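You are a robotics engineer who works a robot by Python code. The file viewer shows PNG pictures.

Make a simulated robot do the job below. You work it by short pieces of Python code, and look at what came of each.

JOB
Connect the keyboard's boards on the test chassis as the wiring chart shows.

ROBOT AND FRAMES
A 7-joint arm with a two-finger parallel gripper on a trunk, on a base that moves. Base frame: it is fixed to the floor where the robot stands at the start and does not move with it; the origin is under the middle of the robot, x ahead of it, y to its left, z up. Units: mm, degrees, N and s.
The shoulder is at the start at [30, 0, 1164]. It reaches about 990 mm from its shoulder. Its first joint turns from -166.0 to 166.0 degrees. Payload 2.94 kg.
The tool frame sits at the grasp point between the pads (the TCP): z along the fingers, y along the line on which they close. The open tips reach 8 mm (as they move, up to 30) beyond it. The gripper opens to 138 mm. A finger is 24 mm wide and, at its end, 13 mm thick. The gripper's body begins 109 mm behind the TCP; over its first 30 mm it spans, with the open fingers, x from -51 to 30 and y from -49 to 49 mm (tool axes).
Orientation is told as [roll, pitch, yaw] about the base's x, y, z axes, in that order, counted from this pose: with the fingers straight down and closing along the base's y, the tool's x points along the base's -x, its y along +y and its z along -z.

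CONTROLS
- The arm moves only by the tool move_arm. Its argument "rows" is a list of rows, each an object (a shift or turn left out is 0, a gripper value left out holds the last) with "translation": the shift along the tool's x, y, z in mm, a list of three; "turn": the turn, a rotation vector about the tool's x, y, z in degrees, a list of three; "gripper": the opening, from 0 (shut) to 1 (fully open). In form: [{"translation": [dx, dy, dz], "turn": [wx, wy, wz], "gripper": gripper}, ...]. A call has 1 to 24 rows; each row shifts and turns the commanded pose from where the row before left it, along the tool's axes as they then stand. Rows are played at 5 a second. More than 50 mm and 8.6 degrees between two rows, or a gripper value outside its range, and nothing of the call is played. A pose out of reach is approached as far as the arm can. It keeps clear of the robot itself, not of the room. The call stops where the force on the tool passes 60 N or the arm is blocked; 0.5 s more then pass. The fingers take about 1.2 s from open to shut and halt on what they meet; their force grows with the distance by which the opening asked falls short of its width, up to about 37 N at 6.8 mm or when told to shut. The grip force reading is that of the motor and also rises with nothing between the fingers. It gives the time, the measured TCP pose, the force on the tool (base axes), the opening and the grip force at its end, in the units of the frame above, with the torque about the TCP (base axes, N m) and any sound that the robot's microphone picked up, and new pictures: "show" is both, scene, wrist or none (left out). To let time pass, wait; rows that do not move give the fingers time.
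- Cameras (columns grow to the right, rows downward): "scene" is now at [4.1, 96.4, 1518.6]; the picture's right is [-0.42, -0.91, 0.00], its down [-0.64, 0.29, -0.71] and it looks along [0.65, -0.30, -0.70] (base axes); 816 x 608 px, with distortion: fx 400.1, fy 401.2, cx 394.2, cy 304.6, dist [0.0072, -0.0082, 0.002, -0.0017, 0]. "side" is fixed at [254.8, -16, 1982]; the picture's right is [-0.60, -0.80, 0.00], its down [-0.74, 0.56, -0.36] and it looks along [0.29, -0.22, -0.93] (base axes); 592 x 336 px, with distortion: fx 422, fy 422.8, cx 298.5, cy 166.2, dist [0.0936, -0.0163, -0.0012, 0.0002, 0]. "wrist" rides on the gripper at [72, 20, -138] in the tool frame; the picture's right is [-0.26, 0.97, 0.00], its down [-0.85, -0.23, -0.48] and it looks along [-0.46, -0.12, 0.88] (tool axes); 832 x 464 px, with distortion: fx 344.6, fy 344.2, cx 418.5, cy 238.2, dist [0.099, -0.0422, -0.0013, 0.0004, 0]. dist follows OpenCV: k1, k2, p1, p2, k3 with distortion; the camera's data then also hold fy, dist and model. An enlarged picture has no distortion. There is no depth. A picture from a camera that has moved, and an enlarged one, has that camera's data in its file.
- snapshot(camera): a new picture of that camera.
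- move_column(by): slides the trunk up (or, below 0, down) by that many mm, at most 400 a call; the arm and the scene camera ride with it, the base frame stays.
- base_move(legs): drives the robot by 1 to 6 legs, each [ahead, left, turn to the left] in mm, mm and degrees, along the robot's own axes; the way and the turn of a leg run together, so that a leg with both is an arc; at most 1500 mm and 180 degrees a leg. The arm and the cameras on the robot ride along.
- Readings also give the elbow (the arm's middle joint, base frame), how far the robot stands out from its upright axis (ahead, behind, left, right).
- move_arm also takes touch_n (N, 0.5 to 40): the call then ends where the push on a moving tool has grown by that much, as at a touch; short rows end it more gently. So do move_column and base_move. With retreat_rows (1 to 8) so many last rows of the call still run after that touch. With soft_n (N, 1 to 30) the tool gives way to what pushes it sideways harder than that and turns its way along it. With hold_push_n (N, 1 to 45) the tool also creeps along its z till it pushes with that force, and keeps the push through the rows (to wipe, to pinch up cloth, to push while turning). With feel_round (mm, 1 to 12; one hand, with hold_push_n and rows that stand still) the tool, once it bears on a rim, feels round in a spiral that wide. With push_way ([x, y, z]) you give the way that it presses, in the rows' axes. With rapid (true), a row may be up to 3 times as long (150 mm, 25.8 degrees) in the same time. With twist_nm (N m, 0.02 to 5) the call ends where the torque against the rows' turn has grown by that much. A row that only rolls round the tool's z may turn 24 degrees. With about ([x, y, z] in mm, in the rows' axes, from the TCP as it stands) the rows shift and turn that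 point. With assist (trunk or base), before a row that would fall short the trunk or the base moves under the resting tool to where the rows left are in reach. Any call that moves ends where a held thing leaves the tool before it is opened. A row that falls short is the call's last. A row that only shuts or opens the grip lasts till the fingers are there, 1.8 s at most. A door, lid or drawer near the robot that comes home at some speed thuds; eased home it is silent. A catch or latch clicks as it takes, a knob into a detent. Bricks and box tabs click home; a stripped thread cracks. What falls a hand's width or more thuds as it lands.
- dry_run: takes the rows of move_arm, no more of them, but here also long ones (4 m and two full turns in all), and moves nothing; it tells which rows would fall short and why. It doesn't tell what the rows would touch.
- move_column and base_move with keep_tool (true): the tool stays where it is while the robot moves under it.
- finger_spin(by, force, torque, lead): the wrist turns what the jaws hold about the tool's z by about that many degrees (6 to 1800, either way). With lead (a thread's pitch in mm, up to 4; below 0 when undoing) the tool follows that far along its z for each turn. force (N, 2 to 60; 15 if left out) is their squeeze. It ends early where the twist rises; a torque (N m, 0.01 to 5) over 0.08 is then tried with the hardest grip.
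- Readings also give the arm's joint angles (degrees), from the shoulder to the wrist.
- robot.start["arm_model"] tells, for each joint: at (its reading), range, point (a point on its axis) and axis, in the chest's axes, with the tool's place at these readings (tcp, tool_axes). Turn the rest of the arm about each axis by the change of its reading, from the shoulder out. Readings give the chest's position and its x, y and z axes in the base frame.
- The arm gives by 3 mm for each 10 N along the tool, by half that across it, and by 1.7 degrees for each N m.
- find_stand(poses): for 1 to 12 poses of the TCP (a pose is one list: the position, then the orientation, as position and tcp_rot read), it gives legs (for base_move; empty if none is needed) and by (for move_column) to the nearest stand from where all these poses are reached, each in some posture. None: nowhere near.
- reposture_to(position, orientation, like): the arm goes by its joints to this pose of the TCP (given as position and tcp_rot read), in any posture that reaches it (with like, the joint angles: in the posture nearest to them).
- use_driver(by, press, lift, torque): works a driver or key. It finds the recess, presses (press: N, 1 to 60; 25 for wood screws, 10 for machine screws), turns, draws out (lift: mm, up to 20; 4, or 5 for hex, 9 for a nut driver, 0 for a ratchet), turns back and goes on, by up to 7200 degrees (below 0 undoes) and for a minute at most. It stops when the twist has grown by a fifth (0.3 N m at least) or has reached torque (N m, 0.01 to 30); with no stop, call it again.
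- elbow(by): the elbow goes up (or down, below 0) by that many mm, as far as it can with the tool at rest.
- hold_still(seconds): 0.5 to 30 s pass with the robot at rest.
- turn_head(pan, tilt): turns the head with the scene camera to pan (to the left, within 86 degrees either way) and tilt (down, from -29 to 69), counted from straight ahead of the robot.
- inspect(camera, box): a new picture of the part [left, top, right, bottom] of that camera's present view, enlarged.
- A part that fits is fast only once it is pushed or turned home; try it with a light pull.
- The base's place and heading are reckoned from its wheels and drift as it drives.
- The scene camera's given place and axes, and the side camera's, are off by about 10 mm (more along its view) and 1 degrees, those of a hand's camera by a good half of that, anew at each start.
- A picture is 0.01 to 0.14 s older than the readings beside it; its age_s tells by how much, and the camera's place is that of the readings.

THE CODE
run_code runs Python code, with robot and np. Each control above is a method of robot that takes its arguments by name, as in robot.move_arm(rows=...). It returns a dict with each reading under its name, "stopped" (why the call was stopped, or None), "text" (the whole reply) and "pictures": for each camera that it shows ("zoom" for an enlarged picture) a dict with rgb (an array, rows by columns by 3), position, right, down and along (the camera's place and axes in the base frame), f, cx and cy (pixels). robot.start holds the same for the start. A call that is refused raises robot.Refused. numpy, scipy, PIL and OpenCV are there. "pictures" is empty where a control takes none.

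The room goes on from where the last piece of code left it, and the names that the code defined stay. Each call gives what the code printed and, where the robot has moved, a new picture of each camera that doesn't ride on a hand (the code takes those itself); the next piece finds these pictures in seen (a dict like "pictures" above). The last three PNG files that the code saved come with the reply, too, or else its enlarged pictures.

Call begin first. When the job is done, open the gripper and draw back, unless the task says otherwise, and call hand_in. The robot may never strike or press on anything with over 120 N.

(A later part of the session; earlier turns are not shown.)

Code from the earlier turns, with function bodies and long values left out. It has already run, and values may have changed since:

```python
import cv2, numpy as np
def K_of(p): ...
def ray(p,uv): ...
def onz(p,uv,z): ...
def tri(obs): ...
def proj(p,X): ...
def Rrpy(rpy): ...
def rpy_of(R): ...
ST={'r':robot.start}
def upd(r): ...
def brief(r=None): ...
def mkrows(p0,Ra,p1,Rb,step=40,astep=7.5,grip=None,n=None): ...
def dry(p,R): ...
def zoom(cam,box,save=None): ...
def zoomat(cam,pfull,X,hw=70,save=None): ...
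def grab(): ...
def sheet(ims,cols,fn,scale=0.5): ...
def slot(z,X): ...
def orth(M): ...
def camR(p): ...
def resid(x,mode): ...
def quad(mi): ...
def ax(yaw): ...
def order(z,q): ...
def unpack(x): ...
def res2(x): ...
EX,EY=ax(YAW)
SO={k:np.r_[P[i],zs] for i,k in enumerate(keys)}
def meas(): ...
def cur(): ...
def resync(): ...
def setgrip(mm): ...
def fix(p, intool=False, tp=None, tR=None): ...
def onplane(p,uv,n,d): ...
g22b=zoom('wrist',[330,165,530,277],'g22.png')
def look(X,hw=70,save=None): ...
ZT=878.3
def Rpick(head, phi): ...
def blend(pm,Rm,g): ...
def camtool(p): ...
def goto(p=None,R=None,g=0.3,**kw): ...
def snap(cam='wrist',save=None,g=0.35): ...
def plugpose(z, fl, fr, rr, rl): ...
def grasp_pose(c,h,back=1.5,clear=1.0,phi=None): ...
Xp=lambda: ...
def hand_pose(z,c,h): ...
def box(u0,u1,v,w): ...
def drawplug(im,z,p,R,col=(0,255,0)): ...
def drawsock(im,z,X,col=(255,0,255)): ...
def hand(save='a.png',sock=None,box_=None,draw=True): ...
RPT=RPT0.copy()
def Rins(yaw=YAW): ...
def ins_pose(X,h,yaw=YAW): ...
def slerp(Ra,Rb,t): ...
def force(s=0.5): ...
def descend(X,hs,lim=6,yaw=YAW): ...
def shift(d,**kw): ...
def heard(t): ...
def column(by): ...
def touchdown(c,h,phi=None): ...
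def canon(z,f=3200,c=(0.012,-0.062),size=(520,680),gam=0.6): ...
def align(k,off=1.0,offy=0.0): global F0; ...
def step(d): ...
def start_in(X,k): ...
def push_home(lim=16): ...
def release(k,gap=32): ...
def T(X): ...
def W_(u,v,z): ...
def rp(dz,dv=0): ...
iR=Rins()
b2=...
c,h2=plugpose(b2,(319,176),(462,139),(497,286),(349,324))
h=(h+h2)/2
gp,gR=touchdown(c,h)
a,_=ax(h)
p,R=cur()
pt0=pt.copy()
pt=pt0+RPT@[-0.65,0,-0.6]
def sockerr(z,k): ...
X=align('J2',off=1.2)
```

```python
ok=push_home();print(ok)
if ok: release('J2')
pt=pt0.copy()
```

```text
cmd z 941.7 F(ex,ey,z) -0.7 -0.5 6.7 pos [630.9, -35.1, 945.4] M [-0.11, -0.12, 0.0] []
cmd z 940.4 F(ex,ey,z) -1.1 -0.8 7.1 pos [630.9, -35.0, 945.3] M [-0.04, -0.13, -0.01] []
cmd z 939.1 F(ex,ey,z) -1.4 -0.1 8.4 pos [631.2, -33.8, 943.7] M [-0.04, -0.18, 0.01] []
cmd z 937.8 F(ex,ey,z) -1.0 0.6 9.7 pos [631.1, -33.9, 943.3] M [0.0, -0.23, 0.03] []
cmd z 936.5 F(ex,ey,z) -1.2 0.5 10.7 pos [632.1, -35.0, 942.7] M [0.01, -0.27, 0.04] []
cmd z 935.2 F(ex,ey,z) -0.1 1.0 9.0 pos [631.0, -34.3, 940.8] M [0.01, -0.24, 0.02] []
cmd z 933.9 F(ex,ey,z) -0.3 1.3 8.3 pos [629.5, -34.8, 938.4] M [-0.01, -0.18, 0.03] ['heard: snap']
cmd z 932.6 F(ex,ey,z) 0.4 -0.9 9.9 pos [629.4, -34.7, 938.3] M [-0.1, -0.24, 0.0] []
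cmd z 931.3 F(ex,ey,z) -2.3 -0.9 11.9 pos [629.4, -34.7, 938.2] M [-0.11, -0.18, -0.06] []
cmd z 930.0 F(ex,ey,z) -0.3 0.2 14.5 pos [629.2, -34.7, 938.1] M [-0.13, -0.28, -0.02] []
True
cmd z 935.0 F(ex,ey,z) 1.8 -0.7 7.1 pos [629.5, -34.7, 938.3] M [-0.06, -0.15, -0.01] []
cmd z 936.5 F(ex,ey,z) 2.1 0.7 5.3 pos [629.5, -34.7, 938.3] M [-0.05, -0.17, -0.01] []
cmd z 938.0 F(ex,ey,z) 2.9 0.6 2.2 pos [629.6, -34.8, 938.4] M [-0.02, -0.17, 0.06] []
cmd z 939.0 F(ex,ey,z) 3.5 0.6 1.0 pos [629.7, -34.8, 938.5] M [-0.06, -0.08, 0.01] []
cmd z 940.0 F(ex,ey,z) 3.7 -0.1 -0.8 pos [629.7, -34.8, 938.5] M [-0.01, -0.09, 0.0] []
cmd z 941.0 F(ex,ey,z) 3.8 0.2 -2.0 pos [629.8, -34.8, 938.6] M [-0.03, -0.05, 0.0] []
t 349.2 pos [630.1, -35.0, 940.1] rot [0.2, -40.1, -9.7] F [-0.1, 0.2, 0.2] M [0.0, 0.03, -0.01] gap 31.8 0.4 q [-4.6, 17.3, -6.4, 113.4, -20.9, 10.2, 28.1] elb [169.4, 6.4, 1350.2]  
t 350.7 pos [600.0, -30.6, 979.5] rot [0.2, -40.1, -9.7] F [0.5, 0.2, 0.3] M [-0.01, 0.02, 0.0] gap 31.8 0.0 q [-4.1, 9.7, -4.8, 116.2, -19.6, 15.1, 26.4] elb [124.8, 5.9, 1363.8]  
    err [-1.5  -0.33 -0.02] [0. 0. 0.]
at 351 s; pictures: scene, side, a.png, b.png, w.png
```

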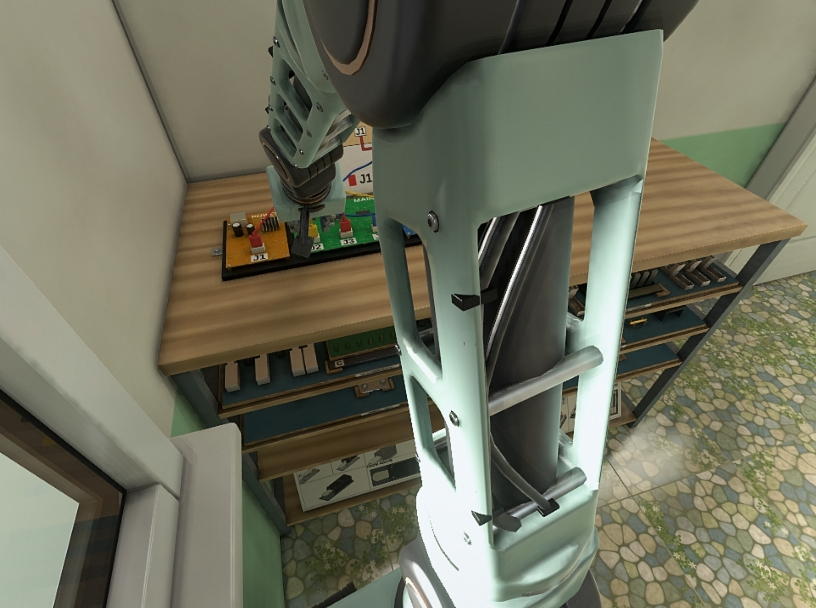

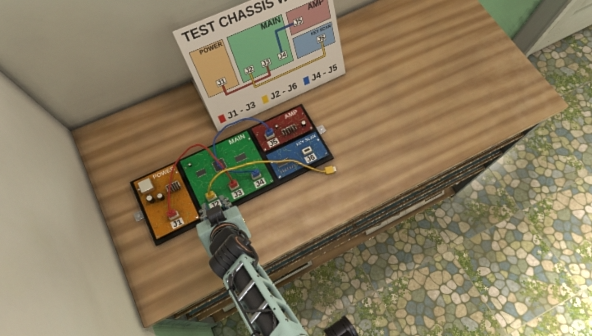

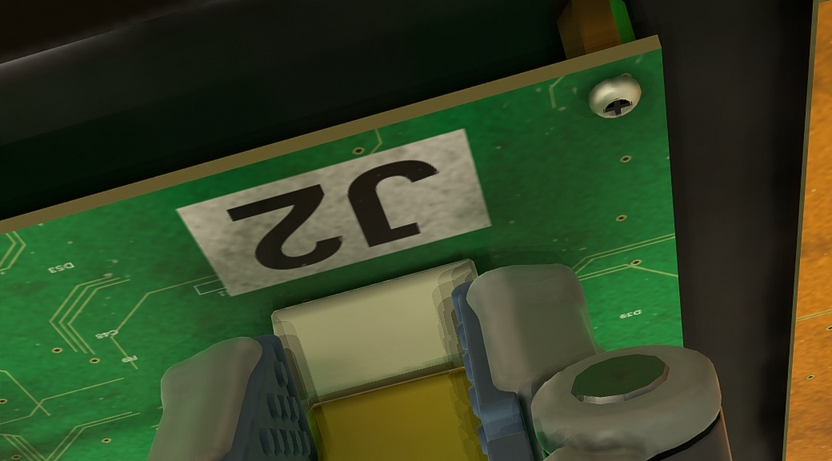

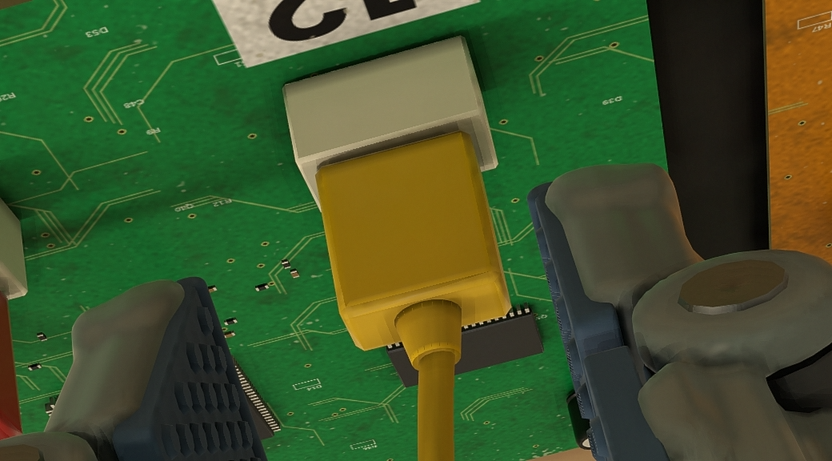

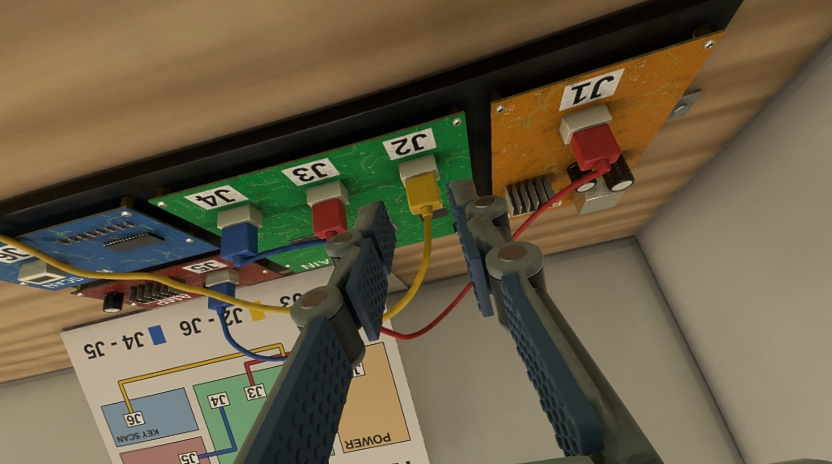

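```python
B=onz(seen['side'],(330,170),887);print(T(B))
goto(W_(-150,40,1040),[0,-20,-10],grip=40/138)
goto(W_(-140,-150,1060),[0,0,30])
r=upd(robot.elbow(by=100));brief(r);blend(*meas(),0.5)
goto(B+[0,0,125]+5*EY-15*EX,Rpick(-115,15))
b1=look(B,80,'a.png');snap('wrist','w.png');
```

```text
[ -73.14 -247.86  887.  ]
t 351.8 pos [505.0, -38.1, 1039.5] rot [0.3, -20.1, -9.8] F [0.7, 0.0, -0.9] M [-0.01, 0.02, 0.04] gap 40.2 0.1 q [4.3, 0.9, 0.5, 107.8, -2.3, 51.4, 7.1] elb [70.0, -5.8, 1370.6]  
    err [ 1.25  0.88 -0.5 ] [ 0.26 -0.15  0.3 ]
t 353.4 pos [480.4, -229.5, 1060.0] rot [0.1, -0.1, 29.9] F [-0.4, -0.4, 0.1] M [-0.02, -0.04, 0.04] gap 40.2 0.1 q [22.2, 20.2, -6.7, 77.2, 2.5, 82.9, -58.7] elb [174.7, -61.7, 1342.5]  
    err [-2.41 -1.41  0.  ] [ 0.14 -0.04 -0.1 ]
t 353.8 pos [481.7, -228.2, 1059.5] rot [-0.1, 0.1, 29.9] F [-1.3, -0.2, -0.7] M [-0.01, 0.0, 0.0] gap 40.2 0.0 q [22.0, 20.1, -6.7, 77.2, 2.2, 82.9, -58.4] elb [171.7, -61.6, 1341.7]  
t 355.5 pos [520.6, -328.3, 1011.4] rot [0.5, 15.1, 65.4] F [0.3, 0.0, 0.8] M [0.0, -0.03, 0.02] gap 40.2 0.0 q [24.4, 34.9, -4.4, 63.6, -12.7, 81.3, -91.4] elb [244.2, -96.8, 1291.5]  
    err [ 1.67 -0.17 -0.6 ] [0.11 0.48 0.27]
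at 355 s; pictures: scene, side, a.png, w.png
```

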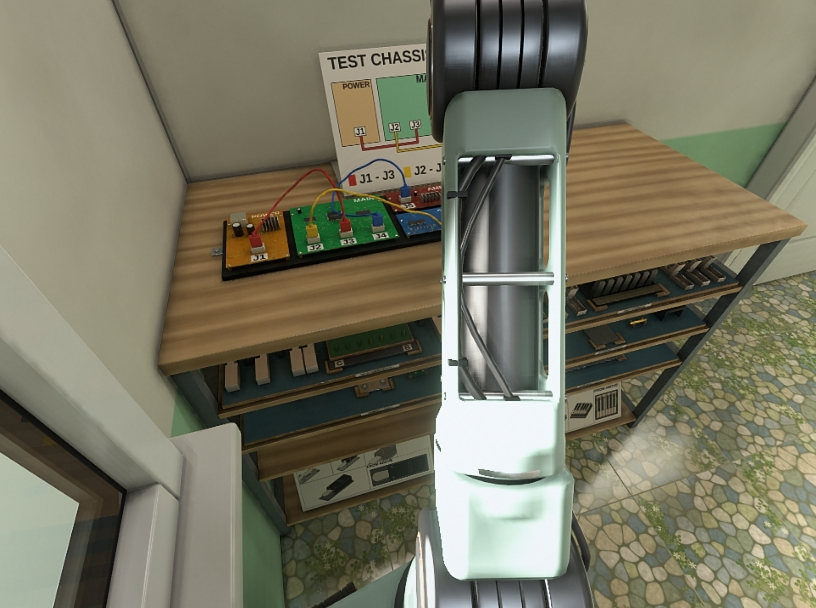

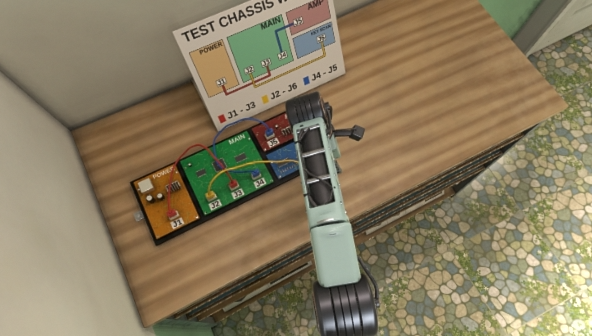

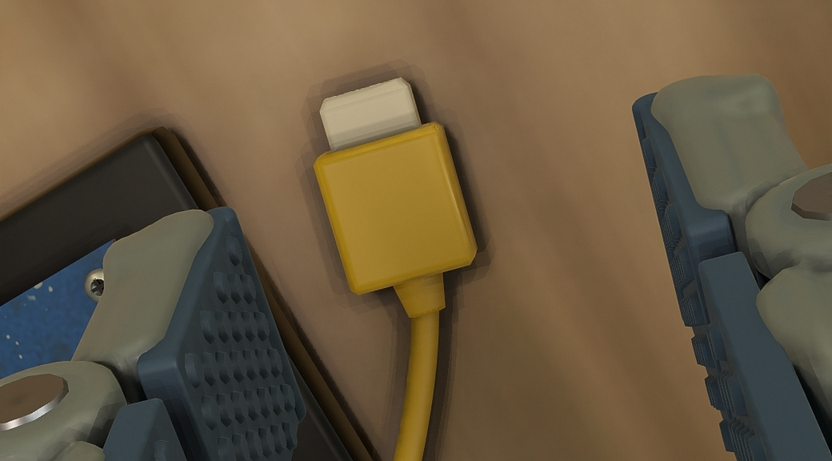

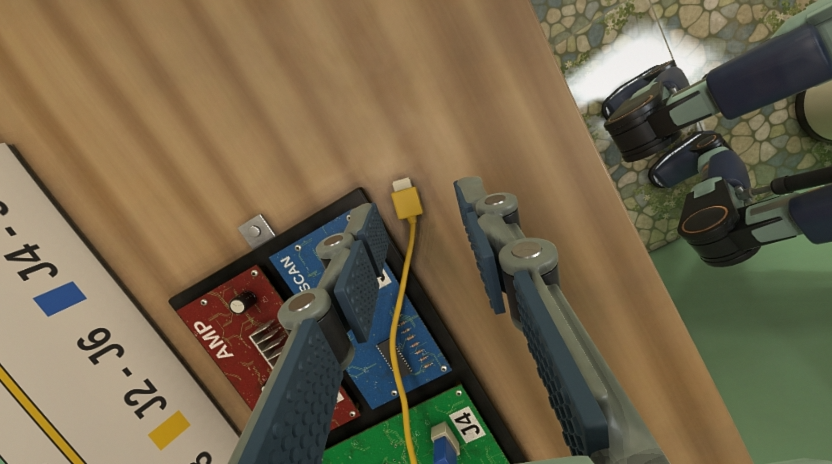

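```python
c,h=plugpose(b1,(313,159),(441,122),(478,261),(356,297));print(T(c))
a,l=ax(h)
for n,uv,z in [('corner bottom',(168,126),ZT),('corner top',(152,131),890),('edge bottom',(222,205),ZT),('edge bottom',(377,459),ZT),('edge top',(197,206),890),('edge top',(350,459),890)]:
    X_=onz(b1,uv,z);print(n,T(X_),'fwd %.1f left %.1f'%((X_-c)@a,(X_-c)@l))
zz=fix(g22b,True)
for n,uv,x in [('tip outer',(548,72),12),('knuckle1 outer',(680,175),12),('knuckle2 outer',(805,400),12),('knuckle1 c',(590,168),12),('knuckle2 c',(685,380),12)]: print(n,onplane(zz,uv,[1,0,0],x))
```

```text
centre [ 532.66 -339.45  888.9 ] len 22.210333597596172 wid 20.24694546220947 head -114.04214295835729 -113.15853094283113
[ -72.76 -251.81  888.9 ]
corner bottom [ -46.31 -281.15  878.3 ] fwd 21.9 left 32.9
corner top [ -46.53 -281.23  890.  ] fwd 22.1 left 32.7
edge bottom [ -47.11 -266.06  878.3 ] fwd 7.5 left 28.4
edge bottom [ -47.09 -217.36  878.3 ] fwd -39.7 left 16.4
edge top [ -46.4  -267.99  890.  ] fwd 9.2 left 29.5
edge top [ -46.08 -221.61  890.  ] fwd -35.8 left 18.4
tip outer [12.   23.97 23.85]
knuckle1 outer [ 12.    32.38 -12.59]
knuckle2 outer [ 12.    33.13 -52.72]
knuckle1 c [12.   24.78 -5.95]
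knuckle2 c [ 12.    26.04 -46.9 ]
at 355 s; pictures: none, as the robot has not moved
```

```python
gp,gR=grasp_pose(c-0.8*l,h,back=-3.0,clear=3.0,phi=15)
goto(gp+[0,0,30],gR,astep=6,grip=25/138,step=20)
b2=look(c,90,'a.png')
```

```text
t 356.8 pos [530.6, -346.2, 940.0] rot [0.0, 15.2, 66.3] F [0.4, -0.3, -0.4] M [0.01, 0.01, 0.0] gap 25.0 0.1 q [25.6, 39.4, -4.3, 67.4, -13.0, 72.4, -91.2] elb [257.1, -112.3, 1274.6]  
    err [ 1.62 -0.34 -1.45] [-0.18  0.08 -0.1 ]
at 357 s; pictures: scene, side, a.png
```

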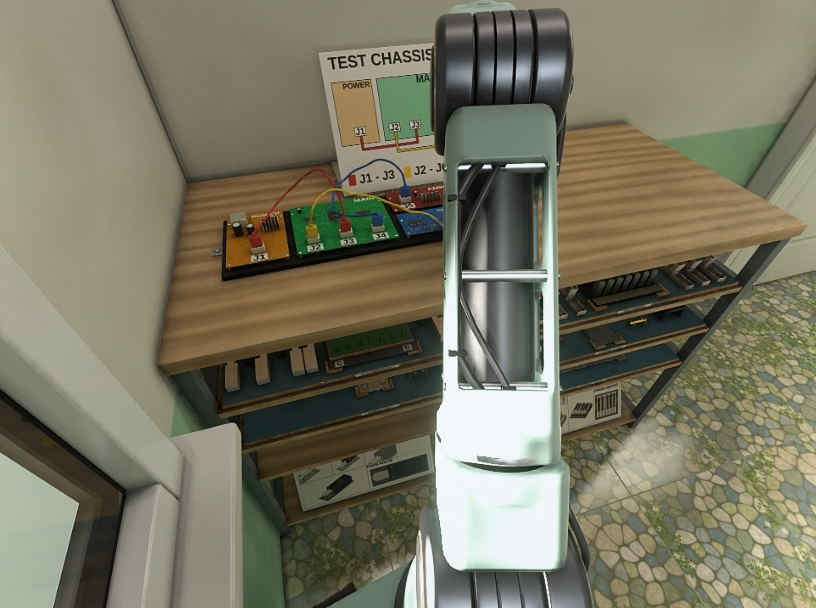

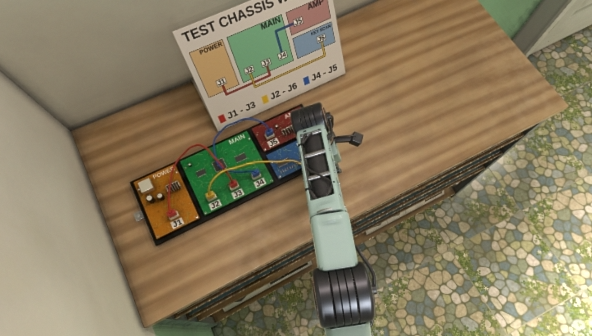

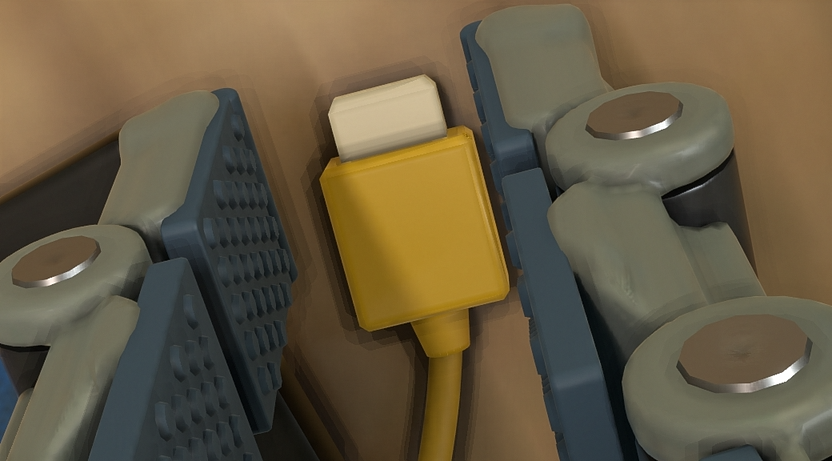

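```python
c,h2=plugpose(b2,(320,174),(473,133),(511,296),(364,334))
gp,gR=grasp_pose(c-0.6*l,h,back=-3.0,clear=3.0,phi=15)
F0=force();low=None
for dz in [20,14,11,8,5,3,1.5,0.5]:
    goto(gp+[0,0,dz],gR,quiet=True,g=0);F=force()-F0;print(dz,F);low=dz
    if np.linalg.norm(F)>1.5: shift([0,0,1.5]);break
ST['fresh']=False
hand('a.png',draw=False,box_=[320,165,540,288])
if low<=3:
    setgrip(0);hand('b.png',draw=False,box_=[320,165,540,288])
```

```text
centre [ 533.05 -338.84  888.9 ] len 21.908830449299302 wid 20.088727123426544 head -114.23406371211733 -112.77763441946239
20 [ 0.14 -0.52 -0.02]
14 [-0.04 -0.21  0.  ]
11 [ 0.03 -0.05  0.17]
8 [-0.37 -0.76 -0.06]
5 [-0.08 -0.25 -0.27]
3 [-0.02 -0.23 -0.28]
1.5 [-0.29 -0.51 -0.16]
0.5 [-0.29 -0.51  0.  ]
t 366.1 pos [530.2, -346.0, 912.7] rot [0.1, 14.6, 66.3] F [-0.1, 0.3, -0.2] M [0.02, -0.02, 0.0] gap 20.0 36.7 q [25.8, 40.5, -4.1, 70.2, -12.8, 68.7, -90.5] elb [264.7, -114.8, 1264.8]
at 366 s; pictures: scene, side, a.png, b.png
```

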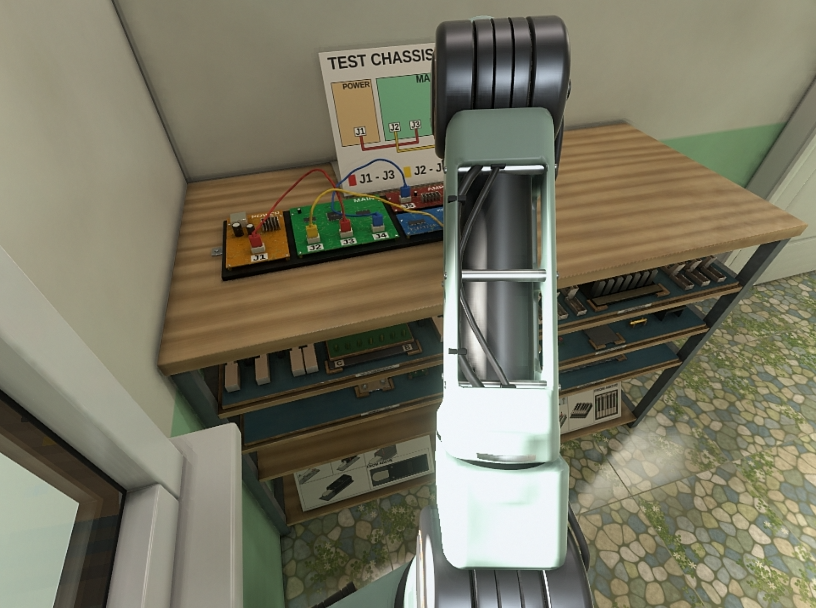

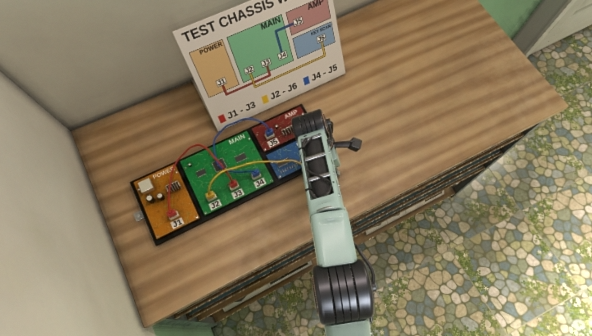

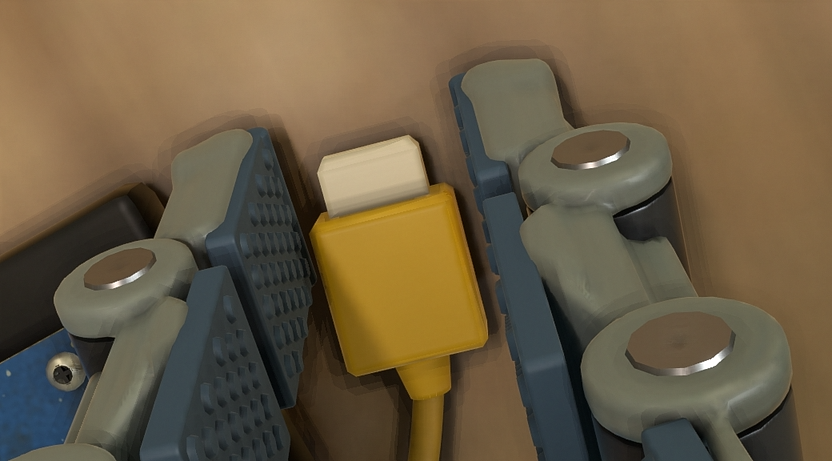

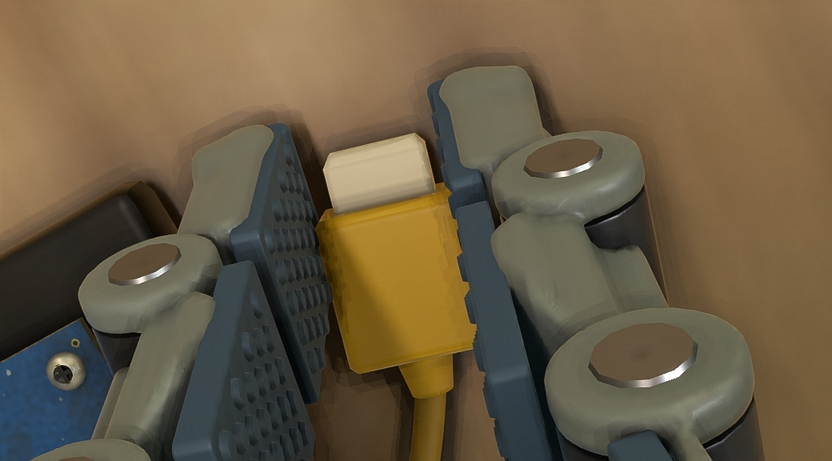

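```python
p,R=cur();z0=p[2]
goto(p+[0,0,6]-4*EX,R,step=8)
cT=W_(-122,-234,888.9);hT=-101
gp,gR=grasp_pose(cT,hT,back=-3.0,clear=3.0,phi=15);gp[2]=z0
goto(gp+[0,0,6],gR,step=8,astep=5)
F0=force()
goto(gp+[0,0,0.4],gR,step=4,g=0);print(force()-F0)
setgrip(24);setgrip(36)
goto(gp+[0,0,45],gR,step=10)
b1=look(cT,110,'a.png');snap('wrist','w.png');
```

```text
t 366.7 pos [526.7, -345.0, 917.7] rot [0.1, 14.6, 66.3] F [0.5, 0.2, -0.9] M [0.0, -0.01, 0.01] gap 20.0 36.9 q [25.9, 39.5, -4.1, 71.0, -12.8, 68.8, -90.7] elb [257.0, -111.5, 1271.9]  
    err [ 1.09 -0.32 -0.25] [ 0.41 -0.07 -0.13]
t 368.4 pos [485.9, -321.0, 918.0] rot [0.0, 15.0, 79.0] F [0.4, 0.1, -0.7] M [0.0, 0.0, -0.02] gap 20.0 36.5 q [26.8, 29.3, -2.0, 88.3, -15.8, 58.8, -99.7] elb [214.6, -93.1, 1311.6]  
    err [0.35 0.1  0.05] [-0. -0. -0.]
t 369.6 pos [484.8, -320.5, 912.9] rot [0.0, 15.1, 79.0] F [-0.2, 0.8, -0.8] M [0.02, 0.02, -0.01] gap 20.0 36.4 q [26.7, 29.6, -2.0, 88.6, -15.9, 58.2, -99.4] elb [211.9, -94.2, 1309.7]  
    err [-0.75  0.6   0.55] [-0.1   0.02 -0.  ]
[-0.37  0.15  0.01]
t 370.7 pos [484.8, -320.5, 912.7] rot [0.0, 15.0, 79.0] F [-0.1, 0.1, 0.1] M [0.02, 0.01, 0.03] gap 23.8 0.0 q [26.7, 29.7, -2.0, 88.6, -15.9, 58.1, -99.4] elb [211.9, -94.2, 1309.7]  
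t 371.4 pos [484.8, -320.5, 912.7] rot [0.0, 15.0, 79.0] F [0.2, 0.8, 0.5] M [0.02, -0.02, 0.03] gap 35.9 0.1 q [26.7, 29.7, -2.0, 88.6, -15.9, 58.1, -99.4] elb [211.9, -94.2, 1309.7]  
t 372.8 pos [485.3, -320.8, 957.7] rot [0.0, 15.0, 79.0] F [0.3, -0.3, 0.1] M [0.02, -0.01, -0.03] gap 35.9 0.0 q [27.0, 27.2, -1.7, 84.9, -15.2, 64.1, -101.2] elb [204.3, -90.2, 1321.7]  
    err [-0.25  0.3   0.75] [-0. -0. -0.]
at 373 s; pictures: scene, side, a.png, w.png
```

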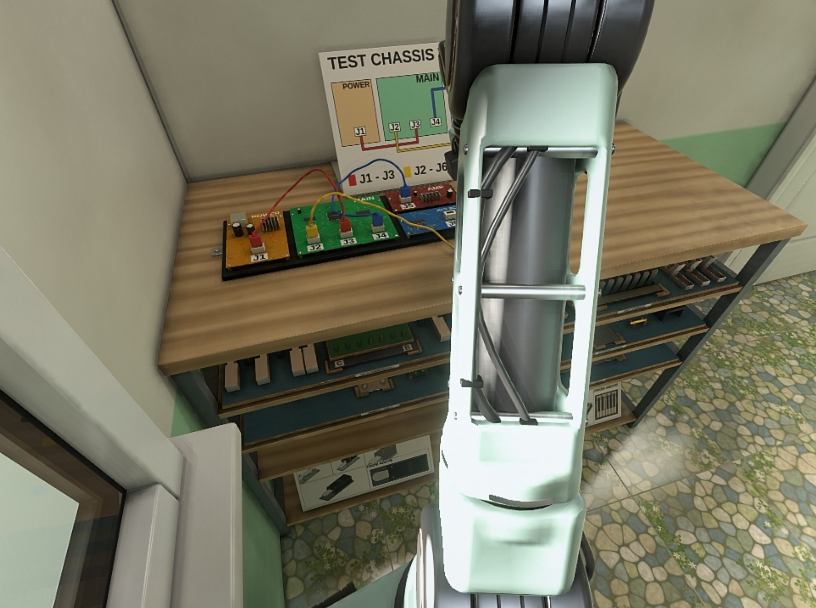

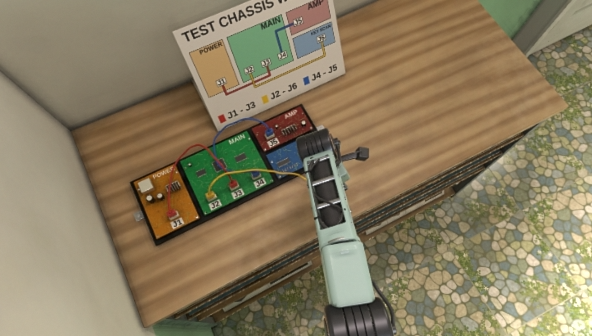

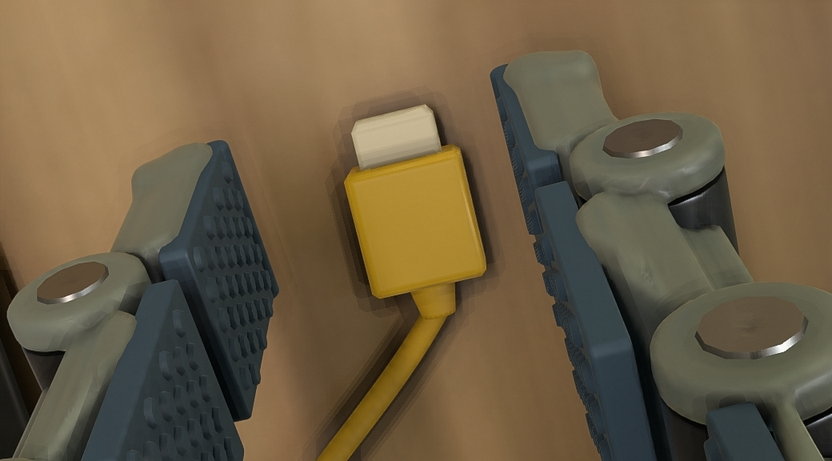

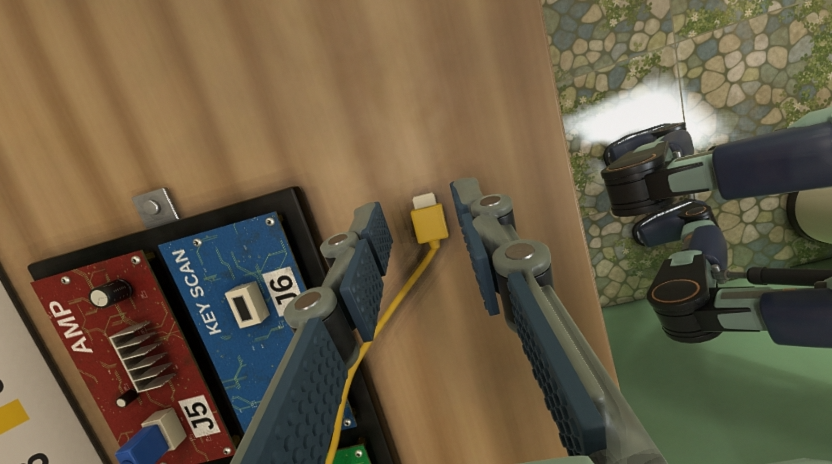

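```python
c,h=plugpose(b1,(343,182),(458,150),(488,273),(376,301))
gp,gR=grasp_pose(c,h,back=1.0,clear=3.3)
t=dry(gp+[0,0,35],gR);print(t)
if t.startswith('every'):
    goto(gp+[0,0,35],gR,astep=6,grip=40/138)
    b2=look(c,90,'a.png');snap('wrist','w.png')
```

```text
centre [ 487.07 -314.49  888.9 ] len 21.643557475149603 wid 20.072824209520693 head -101.19570939974236 -100.23190874937174
every row is in reach
t 374.5 pos [489.9, -301.1, 945.2] rot [-0.2, 50.0, 79.1] F [0.2, -0.4, -0.1] M [-0.01, -0.03, 0.02] gap 40.0 0.1 q [1.1, 31.0, -12.9, 97.8, -50.8, 62.4, -62.2] elb [243.6, -10.4, 1308.0]  
    err [ 0.09 -1.09  1.41] [-0.02 -0.13 -0.03]
at 374 s; pictures: scene, side, a.png, w.png
```

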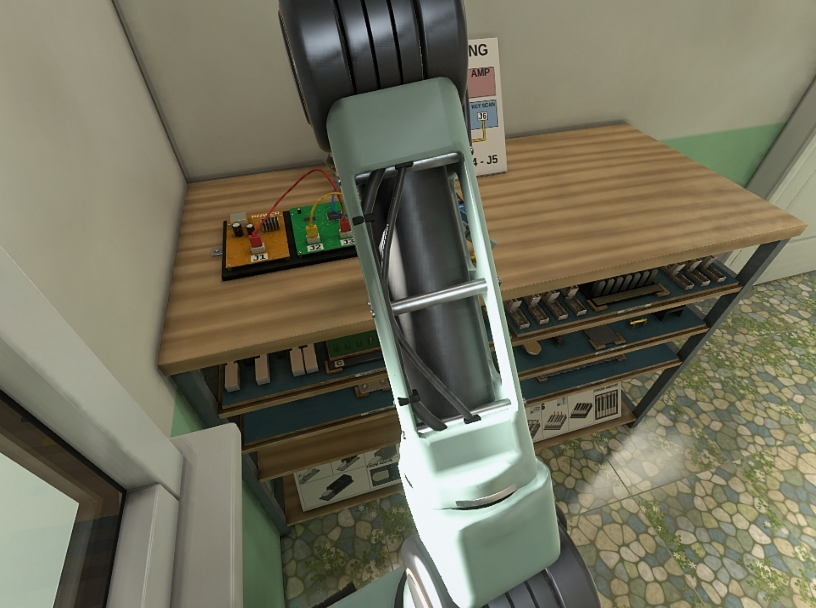

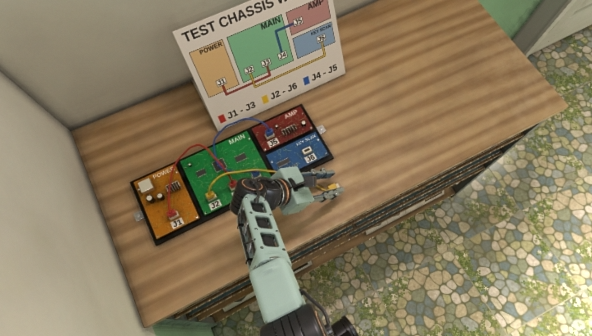

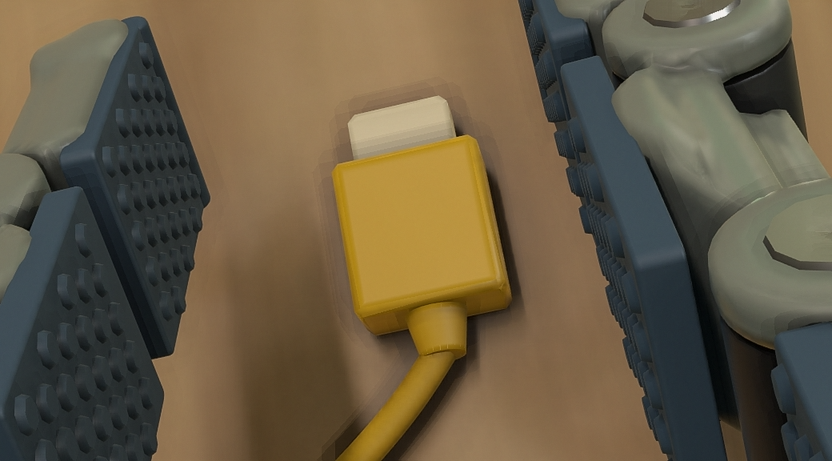

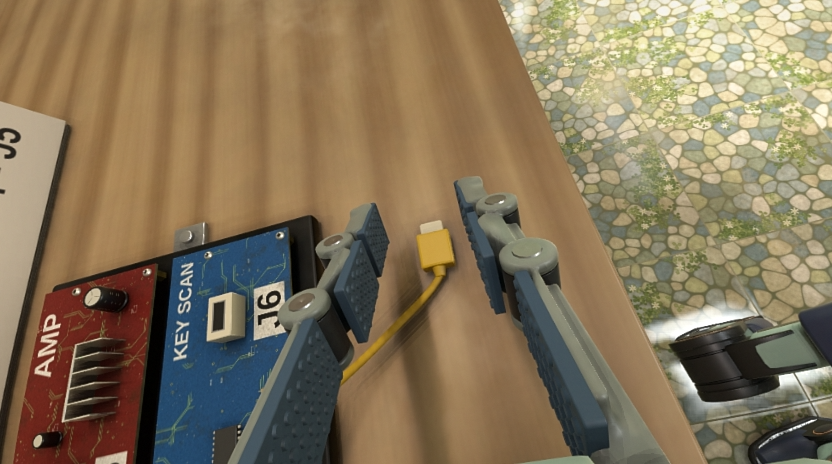

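```python
c,h2=plugpose(b2,(331,169),(475,134),(508,280),(360,316));h=(h+h2)/2
gp,gR=touchdown(c,h);ST['fresh']=False
hz=hand('a.png')
```

```text
centre [ 486.86 -315.56  888.9 ] len 21.32516745985821 wid 20.066529229986454 head -100.58743062894602 -100.62569780570499
t 375.5 pos [488.9, -301.2, 913.6] rot [-0.1, 50.0, 79.0] F [1.1, 0.6, -0.4] M [0.01, -0.03, -0.01] gap 32.0 0.0 q [0.9, 33.7, -13.2, 99.2, -51.8, 59.7, -58.8] elb [257.4, -11.7, 1295.2]  
    err [-0.69 -0.13 -0.19] [-0.01 -0.06 -0.26]
F0 [-0.13 -0.11  0.01]
2.5 [ 0.28  0.18 -0.17] [489.5, -300.5, 911.4]
1.5 [0.31 0.13 0.02] [488.7, -301.1, 910.6]
0.5 [0.32 0.15 0.12] [489.0, -301.6, 908.8]
-0.5 [0.05 0.01 0.11] [488.3, -300.3, 909.0]
-1.5 [ 0.18 -0.25  2.95] [488.3, -300.3, 908.9]
t 381.3 pos [488.9, -301.5, 908.9] rot [-0.1, 50.1, 79.6] F [-0.3, 1.0, 0.1] M [0.03, -0.02, -0.01] gap 32.0 0.0 q [0.9, 33.9, -13.2, 99.8, -52.3, 58.9, -58.4] elb [257.0, -10.1, 1298.5]  
    err [-0.69 -0.43 -0.86] [-0.11 -0.04  0.34]
[ 0.29 -0.11  0.21]
at 382 s; pictures: scene, side, a.png
```

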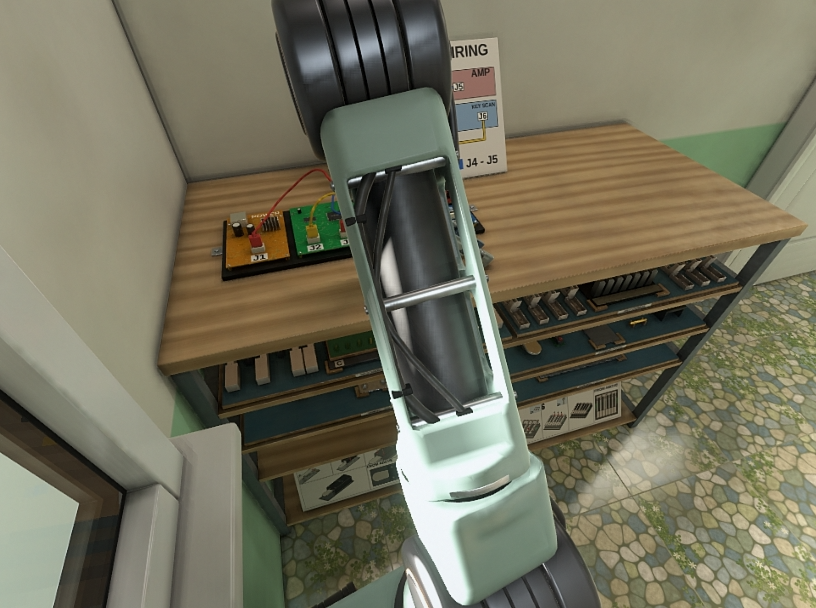

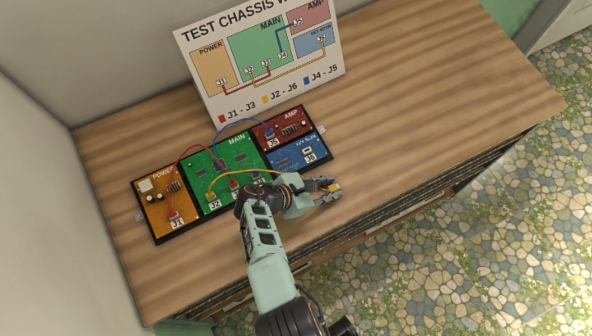

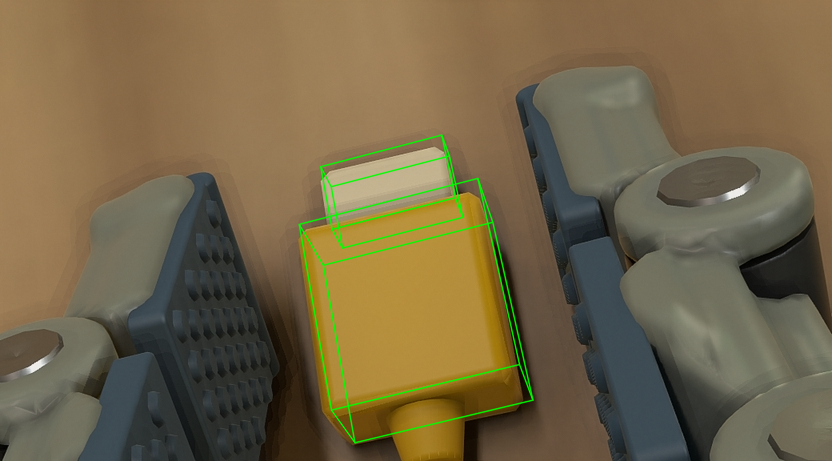

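```python
a,_=ax(h);shift(-0.9*a)
setgrip(22);setgrip(0)
p,R=cur();goto(p+[0,0,35]+5*EY,R,step=10)
hz=hand('a.png')
goto(W_(-110,-205,985),slerp(gR,iR,0.45),astep=6,step=15)
goto(W_(-75,-212,995),iR,astep=6,step=15)
snap('wrist','w.png');hz=hand('b.png')
```

```text
t 382.9 pos [490.1, -298.1, 910.4] rot [-0.2, 49.9, 79.6] F [-0.6, 0.1, 0.4] M [0.0, 0.0, -0.01] gap 21.9 0.4 q [0.8, 33.8, -13.1, 99.7, -52.2, 59.0, -58.3] elb [257.0, -10.1, 1298.5]  
t 383.7 pos [490.1, -298.1, 910.5] rot [-0.2, 49.9, 79.5] F [-0.3, 0.0, 0.4] M [-0.01, -0.01, -0.01] gap 19.9 36.9 q [0.8, 33.8, -13.2, 99.7, -52.2, 59.0, -58.3] elb [257.0, -10.1, 1298.5]  
t 384.9 pos [488.8, -294.3, 943.9] rot [-0.1, 49.9, 79.6] F [-0.6, -0.5, 0.5] M [0.01, -0.01, 0.0] gap 19.9 37.1 q [0.6, 30.5, -12.7, 98.4, -50.9, 62.3, -62.0] elb [239.7, -10.2, 1309.9]  
    err [-1.77  0.96 -0.86] [ 0.09 -0.08  0.34]
t 387.1 pos [503.6, -286.6, 985.2] rot [-19.1, 9.5, 36.5] F [0.0, -0.4, 0.7] M [0.0, 0.03, 0.0] gap 19.9 36.9 q [15.1, 20.4, -9.8, 92.3, -16.7, 56.3, -54.0] elb [181.5, -46.3, 1340.9]  
    err [0.1  0.62 0.2 ] [ 0.16 -0.02 -0.3 ]
t 390.4 pos [538.2, -298.7, 994.2] rot [-0.3, -39.8, -9.1] F [-0.8, -0.7, 0.5] M [-0.02, 0.0, 0.03] gap 19.9 36.8 q [37.9, 13.1, -1.1, 108.5, 41.3, 28.8, -61.2] elb [120.5, -72.4, 1358.7]  
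    err [ 1.3   1.11 -0.8 ] [-0.2   0.23  0.04]
at 390 s; pictures: scene, side, a.png, w.png, b.png
```

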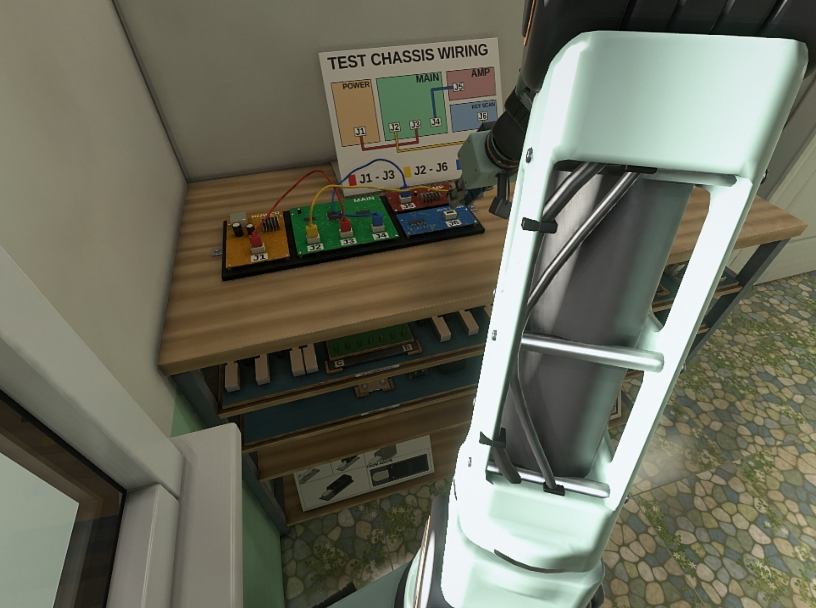

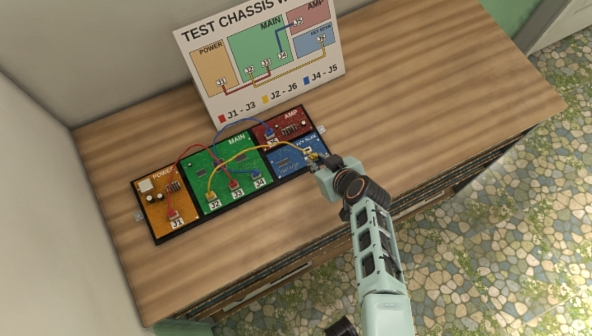

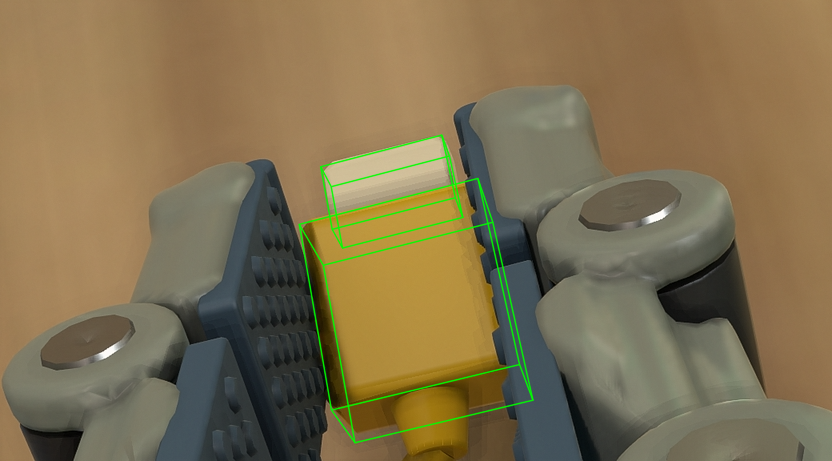

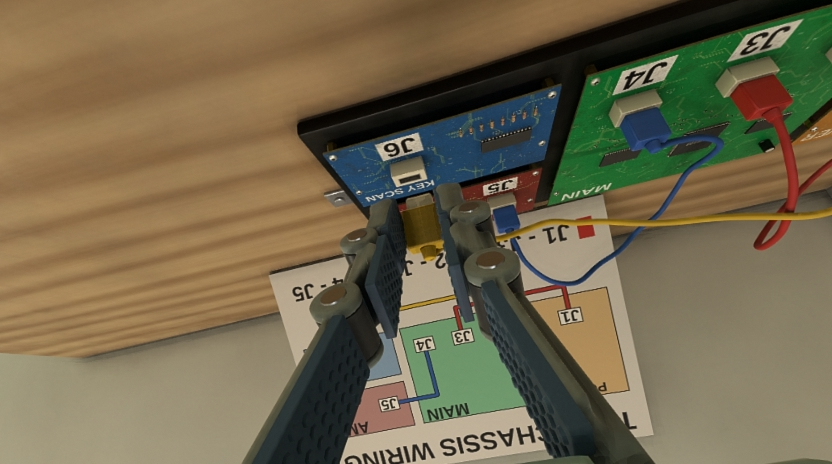

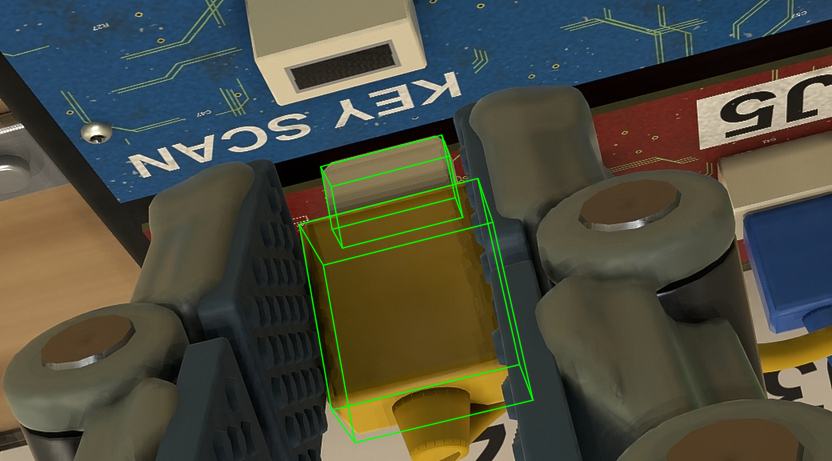

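```python
X=align('J6',off=1.2,offy=-0.2);hz=start_in(X,'J6')
```

```text
t 391.5 pos [583.8, -315.5, 988.2] rot [-0.3, -40.2, -9.0] F [0.3, 0.4, 0.1] M [-0.02, -0.02, 0.03] gap 19.9 36.8 q [35.7, 20.3, -1.6, 99.6, 39.2, 29.1, -57.4] elb [158.0, -93.2, 1341.7]  
    err [-1.18  0.97 -0.4 ] [-0.26 -0.16  0.14]
t 392.5 pos [583.9, -316.1, 960.3] rot [0.1, -40.1, -9.5] F [-0.4, -0.6, -0.8] M [-0.01, 0.02, -0.03] gap 19.9 36.7 q [37.8, 22.2, 1.0, 101.8, 43.0, 25.5, -61.9] elb [161.0, -102.8, 1336.2]  
    err [-1.08  0.37 -0.3 ] [ 0.06 -0.11 -0.11]
slot seen off by ex 0.31 ey 0.63 [ 5.89  5.93 15.15 15.28]
t 393.3 pos [587.2, -315.9, 952.4] rot [0.1, -40.2, -9.6] F [0.3, 0.8, -1.0] M [0.02, 0.01, -0.02] gap 19.9 37.0 q [38.1, 23.1, 1.5, 101.7, 43.6, 24.7, -62.6] elb [170.7, -109.9, 1335.1]  
    err [ 0.66  0.39 -1.2 ] [ 0.04 -0.21 -0.21]
slot seen off by ex 0.25 ey 0.63 [ 6.1   6.18 15.21 15.35]
cmd z 948.6 F(ex,ey,z) 0.0 -0.0 0.1 pos [587.5, -315.6, 949.6] M [-0.01, -0.03, 0.03] []
cmd z 947.6 F(ex,ey,z) -1.4 0.1 0.3 pos [585.8, -316.8, 949.0] M [-0.02, 0.02, -0.01] []
cmd z 946.6 F(ex,ey,z) -0.6 -0.2 1.7 pos [585.4, -314.8, 948.7] M [0.0, -0.04, -0.04] []
cmd z 945.6 F(ex,ey,z) -0.0 -0.0 2.9 pos [585.9, -316.6, 947.0] M [-0.02, -0.09, 0.02] []
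cmd z 944.6 F(ex,ey,z) -2.5 0.1 3.7 pos [586.0, -316.5, 946.8] M [-0.05, -0.02, 0.0] []
cmd z 943.6 F(ex,ey,z) -0.4 0.6 5.1 pos [585.8, -316.5, 946.5] M [-0.02, -0.11, 0.0] []
at 400 s; pictures: scene, side, a.png, b.png
```

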